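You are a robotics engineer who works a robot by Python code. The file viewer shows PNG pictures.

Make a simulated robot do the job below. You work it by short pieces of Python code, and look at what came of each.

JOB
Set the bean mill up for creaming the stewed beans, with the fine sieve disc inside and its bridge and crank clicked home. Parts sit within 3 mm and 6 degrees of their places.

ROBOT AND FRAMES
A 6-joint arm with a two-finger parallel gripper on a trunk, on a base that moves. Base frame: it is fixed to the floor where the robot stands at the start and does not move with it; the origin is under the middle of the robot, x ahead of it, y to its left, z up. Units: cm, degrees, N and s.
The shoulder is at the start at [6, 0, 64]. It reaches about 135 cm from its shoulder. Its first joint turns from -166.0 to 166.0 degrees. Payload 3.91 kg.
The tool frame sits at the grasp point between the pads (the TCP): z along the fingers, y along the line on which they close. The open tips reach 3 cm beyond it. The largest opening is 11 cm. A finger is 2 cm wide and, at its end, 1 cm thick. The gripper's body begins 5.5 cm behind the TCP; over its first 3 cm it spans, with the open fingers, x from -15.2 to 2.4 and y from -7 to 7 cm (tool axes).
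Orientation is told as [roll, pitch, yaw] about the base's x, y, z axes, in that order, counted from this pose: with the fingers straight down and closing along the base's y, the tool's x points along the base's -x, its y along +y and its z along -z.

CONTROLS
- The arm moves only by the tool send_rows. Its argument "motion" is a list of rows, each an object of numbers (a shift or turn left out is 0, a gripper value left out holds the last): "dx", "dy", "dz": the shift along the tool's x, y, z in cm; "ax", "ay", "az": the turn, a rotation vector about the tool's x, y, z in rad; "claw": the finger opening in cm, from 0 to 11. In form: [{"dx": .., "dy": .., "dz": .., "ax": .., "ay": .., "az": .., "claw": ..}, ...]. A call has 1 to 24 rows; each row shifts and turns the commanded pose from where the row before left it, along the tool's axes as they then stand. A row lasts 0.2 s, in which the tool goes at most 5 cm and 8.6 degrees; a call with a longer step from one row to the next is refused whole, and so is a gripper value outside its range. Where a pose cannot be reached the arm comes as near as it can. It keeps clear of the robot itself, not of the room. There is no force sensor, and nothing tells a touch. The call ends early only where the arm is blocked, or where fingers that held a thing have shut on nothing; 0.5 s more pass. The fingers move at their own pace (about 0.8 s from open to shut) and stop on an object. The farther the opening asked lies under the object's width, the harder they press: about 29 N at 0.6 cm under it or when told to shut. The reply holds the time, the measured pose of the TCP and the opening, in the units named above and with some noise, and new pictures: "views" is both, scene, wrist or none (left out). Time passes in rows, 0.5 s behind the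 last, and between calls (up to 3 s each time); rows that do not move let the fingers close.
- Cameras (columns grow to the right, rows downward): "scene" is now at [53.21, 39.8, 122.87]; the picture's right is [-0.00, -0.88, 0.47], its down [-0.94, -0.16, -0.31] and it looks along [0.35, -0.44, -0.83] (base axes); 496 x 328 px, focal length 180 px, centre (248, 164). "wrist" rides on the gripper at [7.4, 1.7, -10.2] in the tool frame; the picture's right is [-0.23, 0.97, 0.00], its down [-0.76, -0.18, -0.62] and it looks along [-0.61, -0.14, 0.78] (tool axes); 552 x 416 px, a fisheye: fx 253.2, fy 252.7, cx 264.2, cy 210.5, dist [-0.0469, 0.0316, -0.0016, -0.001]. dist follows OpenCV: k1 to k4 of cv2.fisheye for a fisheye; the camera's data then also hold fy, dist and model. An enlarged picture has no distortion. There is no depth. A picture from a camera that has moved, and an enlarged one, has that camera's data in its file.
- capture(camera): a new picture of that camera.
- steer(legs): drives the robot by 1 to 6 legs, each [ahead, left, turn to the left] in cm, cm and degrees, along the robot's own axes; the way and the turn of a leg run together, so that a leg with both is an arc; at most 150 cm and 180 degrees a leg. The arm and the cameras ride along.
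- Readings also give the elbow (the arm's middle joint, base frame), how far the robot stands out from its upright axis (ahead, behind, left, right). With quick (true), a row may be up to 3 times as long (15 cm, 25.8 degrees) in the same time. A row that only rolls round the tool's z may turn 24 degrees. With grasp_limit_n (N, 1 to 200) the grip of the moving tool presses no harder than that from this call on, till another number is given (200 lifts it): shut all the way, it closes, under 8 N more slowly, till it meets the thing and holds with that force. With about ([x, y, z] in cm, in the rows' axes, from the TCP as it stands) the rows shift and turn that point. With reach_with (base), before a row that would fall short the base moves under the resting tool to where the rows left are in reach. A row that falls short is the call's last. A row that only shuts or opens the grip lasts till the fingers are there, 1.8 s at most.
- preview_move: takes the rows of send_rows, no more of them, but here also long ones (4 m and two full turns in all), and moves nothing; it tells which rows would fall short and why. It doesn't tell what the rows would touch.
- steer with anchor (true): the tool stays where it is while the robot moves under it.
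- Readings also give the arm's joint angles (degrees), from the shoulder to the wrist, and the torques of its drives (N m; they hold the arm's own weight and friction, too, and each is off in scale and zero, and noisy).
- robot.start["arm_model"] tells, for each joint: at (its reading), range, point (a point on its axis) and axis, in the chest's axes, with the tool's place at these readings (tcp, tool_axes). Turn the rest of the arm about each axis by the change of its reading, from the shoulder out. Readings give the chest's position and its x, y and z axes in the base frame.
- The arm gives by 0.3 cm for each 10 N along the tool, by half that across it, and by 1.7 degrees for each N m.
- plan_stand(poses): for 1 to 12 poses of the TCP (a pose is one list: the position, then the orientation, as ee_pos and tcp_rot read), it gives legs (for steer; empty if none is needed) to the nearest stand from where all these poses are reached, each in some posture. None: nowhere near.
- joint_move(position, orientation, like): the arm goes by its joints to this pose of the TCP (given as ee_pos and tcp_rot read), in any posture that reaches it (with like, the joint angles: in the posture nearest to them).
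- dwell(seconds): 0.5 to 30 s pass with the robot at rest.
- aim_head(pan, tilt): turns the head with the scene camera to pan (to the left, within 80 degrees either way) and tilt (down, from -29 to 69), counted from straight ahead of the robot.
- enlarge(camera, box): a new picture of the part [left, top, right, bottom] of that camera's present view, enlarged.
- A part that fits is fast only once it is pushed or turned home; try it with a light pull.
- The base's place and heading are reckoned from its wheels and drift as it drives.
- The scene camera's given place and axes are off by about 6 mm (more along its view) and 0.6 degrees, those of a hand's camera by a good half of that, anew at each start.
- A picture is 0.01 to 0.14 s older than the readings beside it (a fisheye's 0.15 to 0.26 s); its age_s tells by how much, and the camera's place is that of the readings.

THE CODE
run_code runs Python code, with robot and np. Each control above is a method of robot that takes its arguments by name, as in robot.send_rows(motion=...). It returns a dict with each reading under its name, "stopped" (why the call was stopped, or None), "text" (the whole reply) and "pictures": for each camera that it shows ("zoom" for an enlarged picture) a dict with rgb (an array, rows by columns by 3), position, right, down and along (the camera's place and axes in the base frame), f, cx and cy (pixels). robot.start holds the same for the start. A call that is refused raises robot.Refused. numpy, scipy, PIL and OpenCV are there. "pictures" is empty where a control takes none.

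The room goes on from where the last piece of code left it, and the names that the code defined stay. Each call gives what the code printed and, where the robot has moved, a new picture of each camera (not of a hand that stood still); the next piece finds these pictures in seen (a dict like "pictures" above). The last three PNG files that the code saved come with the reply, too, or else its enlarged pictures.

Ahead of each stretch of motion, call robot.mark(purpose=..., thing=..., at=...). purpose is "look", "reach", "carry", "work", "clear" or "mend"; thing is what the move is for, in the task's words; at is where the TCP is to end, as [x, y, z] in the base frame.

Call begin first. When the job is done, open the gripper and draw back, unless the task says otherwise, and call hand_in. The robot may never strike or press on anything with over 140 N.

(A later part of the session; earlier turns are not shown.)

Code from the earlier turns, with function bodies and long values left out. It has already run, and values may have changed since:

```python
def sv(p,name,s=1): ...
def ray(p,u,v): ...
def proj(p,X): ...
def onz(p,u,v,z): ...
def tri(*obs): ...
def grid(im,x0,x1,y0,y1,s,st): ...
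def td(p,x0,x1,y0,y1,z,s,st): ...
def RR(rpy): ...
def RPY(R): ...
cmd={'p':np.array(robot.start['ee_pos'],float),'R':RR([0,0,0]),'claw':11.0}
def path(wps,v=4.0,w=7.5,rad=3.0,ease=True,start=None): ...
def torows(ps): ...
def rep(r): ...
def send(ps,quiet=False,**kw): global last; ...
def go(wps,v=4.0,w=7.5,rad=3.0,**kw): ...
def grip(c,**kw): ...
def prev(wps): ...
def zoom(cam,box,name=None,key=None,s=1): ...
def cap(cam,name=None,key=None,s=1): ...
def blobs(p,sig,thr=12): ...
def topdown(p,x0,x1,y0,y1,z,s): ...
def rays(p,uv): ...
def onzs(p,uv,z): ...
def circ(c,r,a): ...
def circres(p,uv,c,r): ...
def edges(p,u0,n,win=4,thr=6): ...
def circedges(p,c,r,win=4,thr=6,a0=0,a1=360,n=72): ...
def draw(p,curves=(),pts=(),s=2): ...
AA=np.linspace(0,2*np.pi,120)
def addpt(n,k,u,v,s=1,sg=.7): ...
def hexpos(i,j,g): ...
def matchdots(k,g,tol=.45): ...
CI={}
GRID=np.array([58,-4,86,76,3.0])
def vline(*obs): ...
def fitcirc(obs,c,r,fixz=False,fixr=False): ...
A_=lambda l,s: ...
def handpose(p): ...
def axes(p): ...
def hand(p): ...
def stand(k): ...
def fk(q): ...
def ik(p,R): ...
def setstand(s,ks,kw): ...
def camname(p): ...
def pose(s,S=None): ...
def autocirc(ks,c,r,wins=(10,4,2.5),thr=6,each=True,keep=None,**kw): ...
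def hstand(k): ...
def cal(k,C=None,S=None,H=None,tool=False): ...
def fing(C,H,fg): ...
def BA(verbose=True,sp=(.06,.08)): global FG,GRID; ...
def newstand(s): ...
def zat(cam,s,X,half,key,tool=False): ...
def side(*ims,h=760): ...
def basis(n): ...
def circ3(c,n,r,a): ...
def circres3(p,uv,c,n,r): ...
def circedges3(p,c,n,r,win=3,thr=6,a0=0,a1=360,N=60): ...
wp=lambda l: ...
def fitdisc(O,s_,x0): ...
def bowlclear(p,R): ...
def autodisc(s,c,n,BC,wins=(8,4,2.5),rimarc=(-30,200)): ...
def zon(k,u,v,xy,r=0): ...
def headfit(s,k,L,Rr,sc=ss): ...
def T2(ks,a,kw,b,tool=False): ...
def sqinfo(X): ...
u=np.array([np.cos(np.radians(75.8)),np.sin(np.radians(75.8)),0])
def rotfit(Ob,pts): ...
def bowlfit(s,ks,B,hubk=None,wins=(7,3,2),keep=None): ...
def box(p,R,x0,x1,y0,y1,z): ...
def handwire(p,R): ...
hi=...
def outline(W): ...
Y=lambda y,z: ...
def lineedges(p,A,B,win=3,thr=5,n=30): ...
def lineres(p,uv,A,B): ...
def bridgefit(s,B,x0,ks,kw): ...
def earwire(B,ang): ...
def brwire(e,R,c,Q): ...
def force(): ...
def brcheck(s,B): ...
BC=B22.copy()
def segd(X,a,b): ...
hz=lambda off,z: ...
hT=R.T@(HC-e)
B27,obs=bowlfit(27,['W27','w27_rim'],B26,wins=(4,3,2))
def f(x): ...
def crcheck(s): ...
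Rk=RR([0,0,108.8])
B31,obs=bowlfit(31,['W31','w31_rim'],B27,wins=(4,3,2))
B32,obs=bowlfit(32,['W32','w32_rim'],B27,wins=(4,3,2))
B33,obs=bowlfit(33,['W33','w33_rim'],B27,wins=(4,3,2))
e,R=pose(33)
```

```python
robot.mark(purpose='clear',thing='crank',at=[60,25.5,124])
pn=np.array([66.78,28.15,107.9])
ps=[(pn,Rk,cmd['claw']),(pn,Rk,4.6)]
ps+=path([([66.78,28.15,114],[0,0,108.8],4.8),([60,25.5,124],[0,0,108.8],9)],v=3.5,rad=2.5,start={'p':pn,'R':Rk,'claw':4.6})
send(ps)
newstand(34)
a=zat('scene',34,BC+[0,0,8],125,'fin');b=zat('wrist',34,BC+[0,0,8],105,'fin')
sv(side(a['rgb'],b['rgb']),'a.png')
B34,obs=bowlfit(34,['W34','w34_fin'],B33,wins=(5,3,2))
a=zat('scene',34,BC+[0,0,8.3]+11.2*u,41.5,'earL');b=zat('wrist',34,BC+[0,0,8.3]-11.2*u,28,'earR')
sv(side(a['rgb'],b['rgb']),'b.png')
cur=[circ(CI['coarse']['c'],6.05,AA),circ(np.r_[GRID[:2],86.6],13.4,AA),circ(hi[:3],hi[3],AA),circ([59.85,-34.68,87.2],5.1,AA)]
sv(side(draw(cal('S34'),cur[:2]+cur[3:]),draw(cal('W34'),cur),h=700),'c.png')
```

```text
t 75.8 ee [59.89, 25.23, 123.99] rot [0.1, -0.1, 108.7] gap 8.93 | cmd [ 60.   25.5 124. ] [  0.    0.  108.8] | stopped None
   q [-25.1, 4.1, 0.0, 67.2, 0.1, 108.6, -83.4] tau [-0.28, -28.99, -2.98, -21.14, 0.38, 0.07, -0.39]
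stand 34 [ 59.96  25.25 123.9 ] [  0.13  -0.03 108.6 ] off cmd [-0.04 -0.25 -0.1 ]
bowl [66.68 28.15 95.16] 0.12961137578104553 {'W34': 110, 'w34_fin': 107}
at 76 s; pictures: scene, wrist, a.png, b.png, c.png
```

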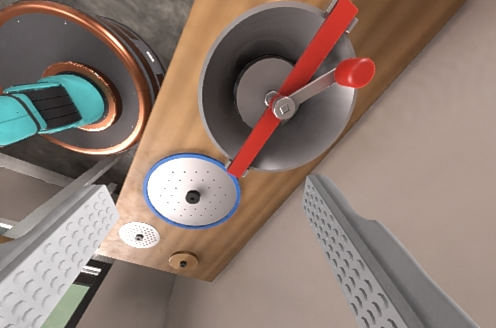

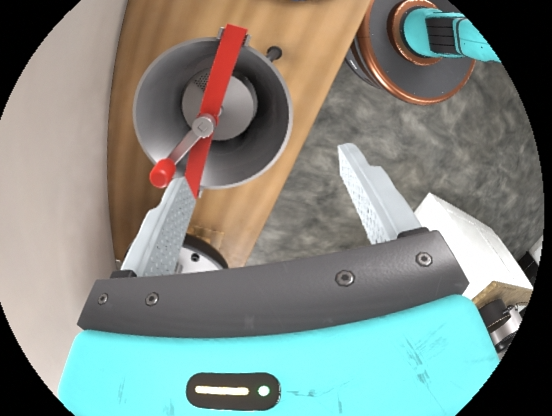

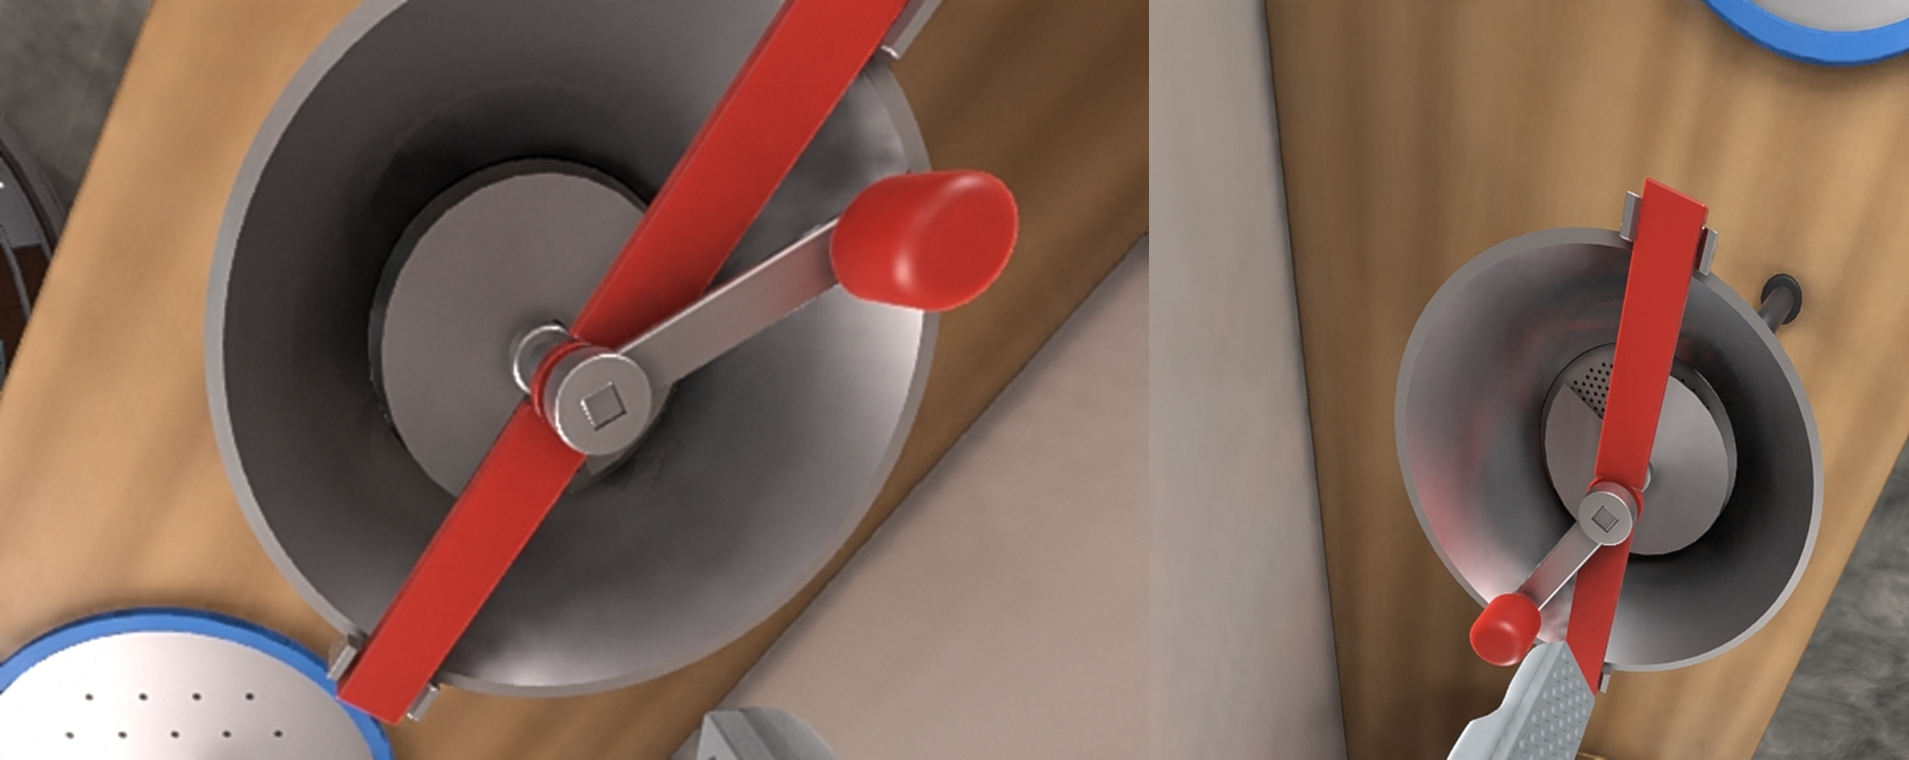

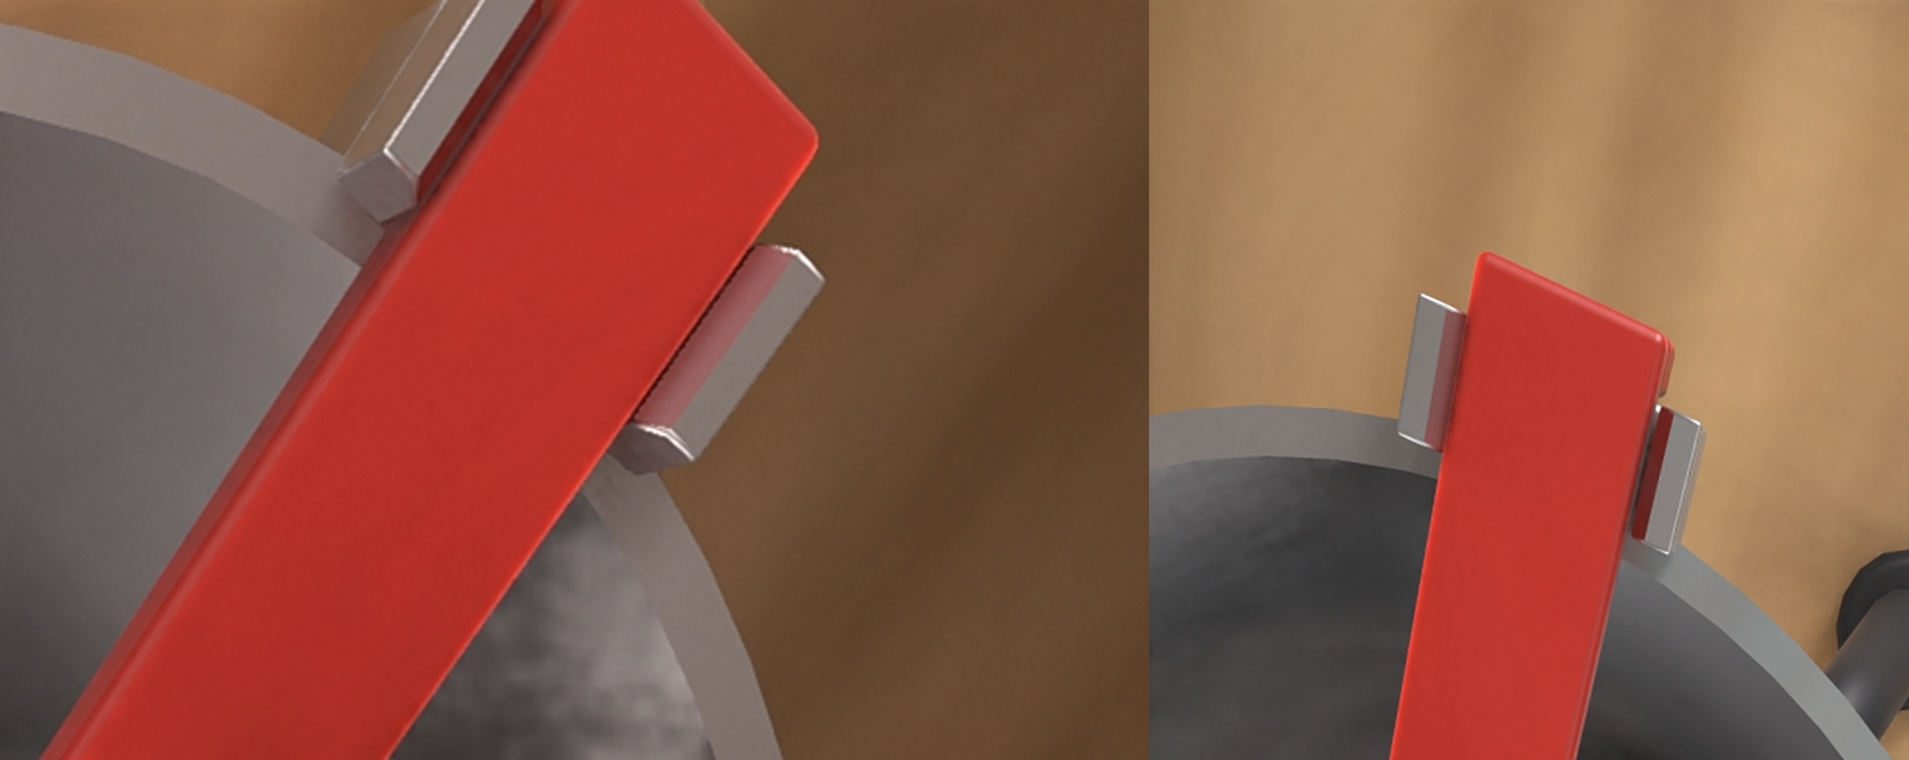

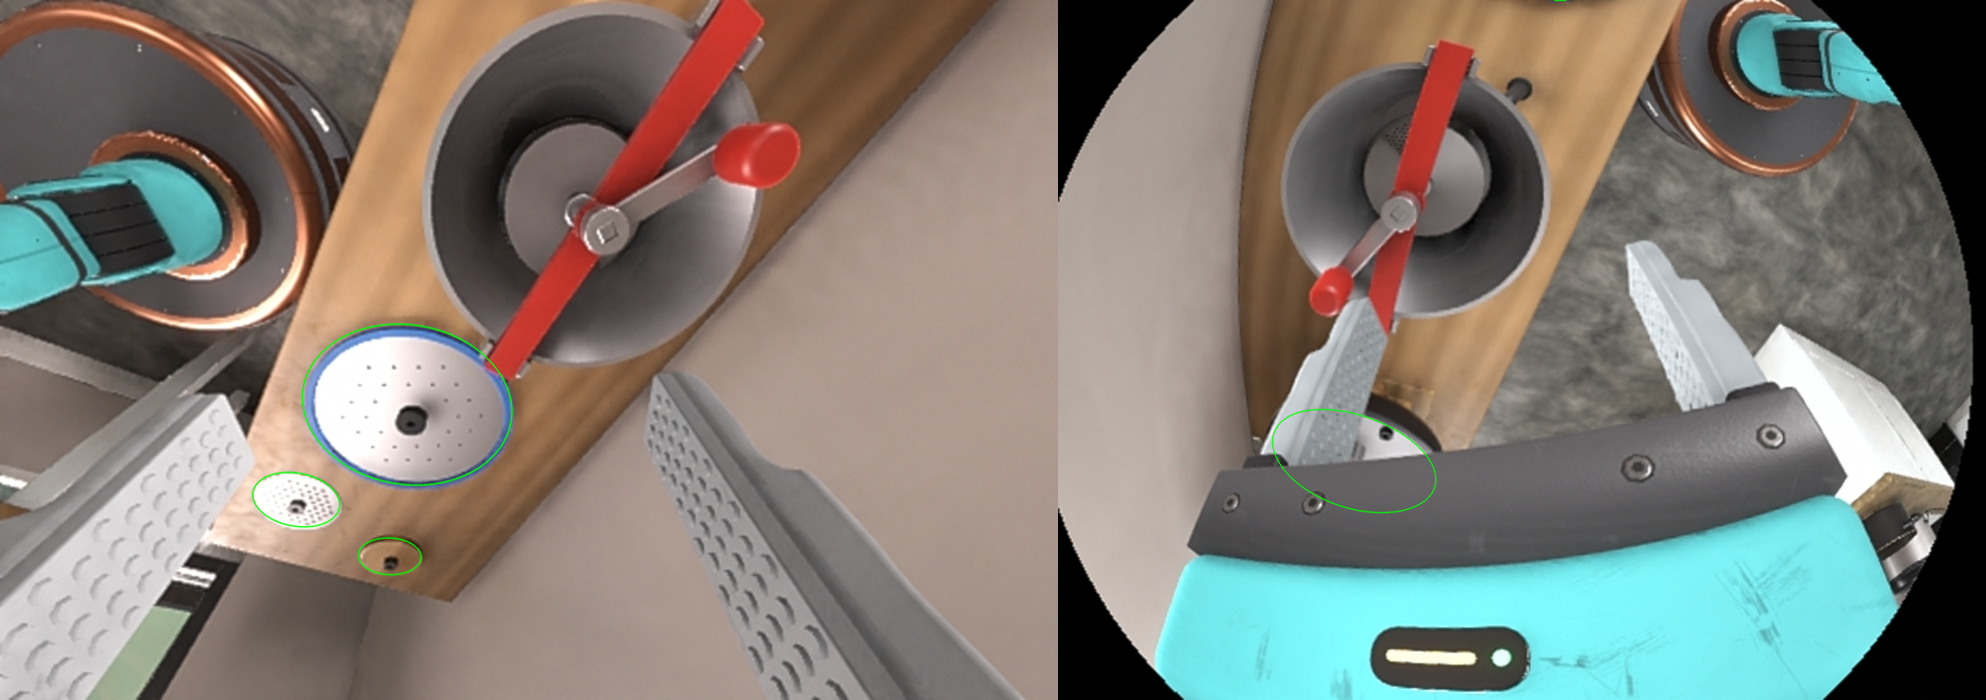

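Request:
hand_in()

```text
Handed in.
```

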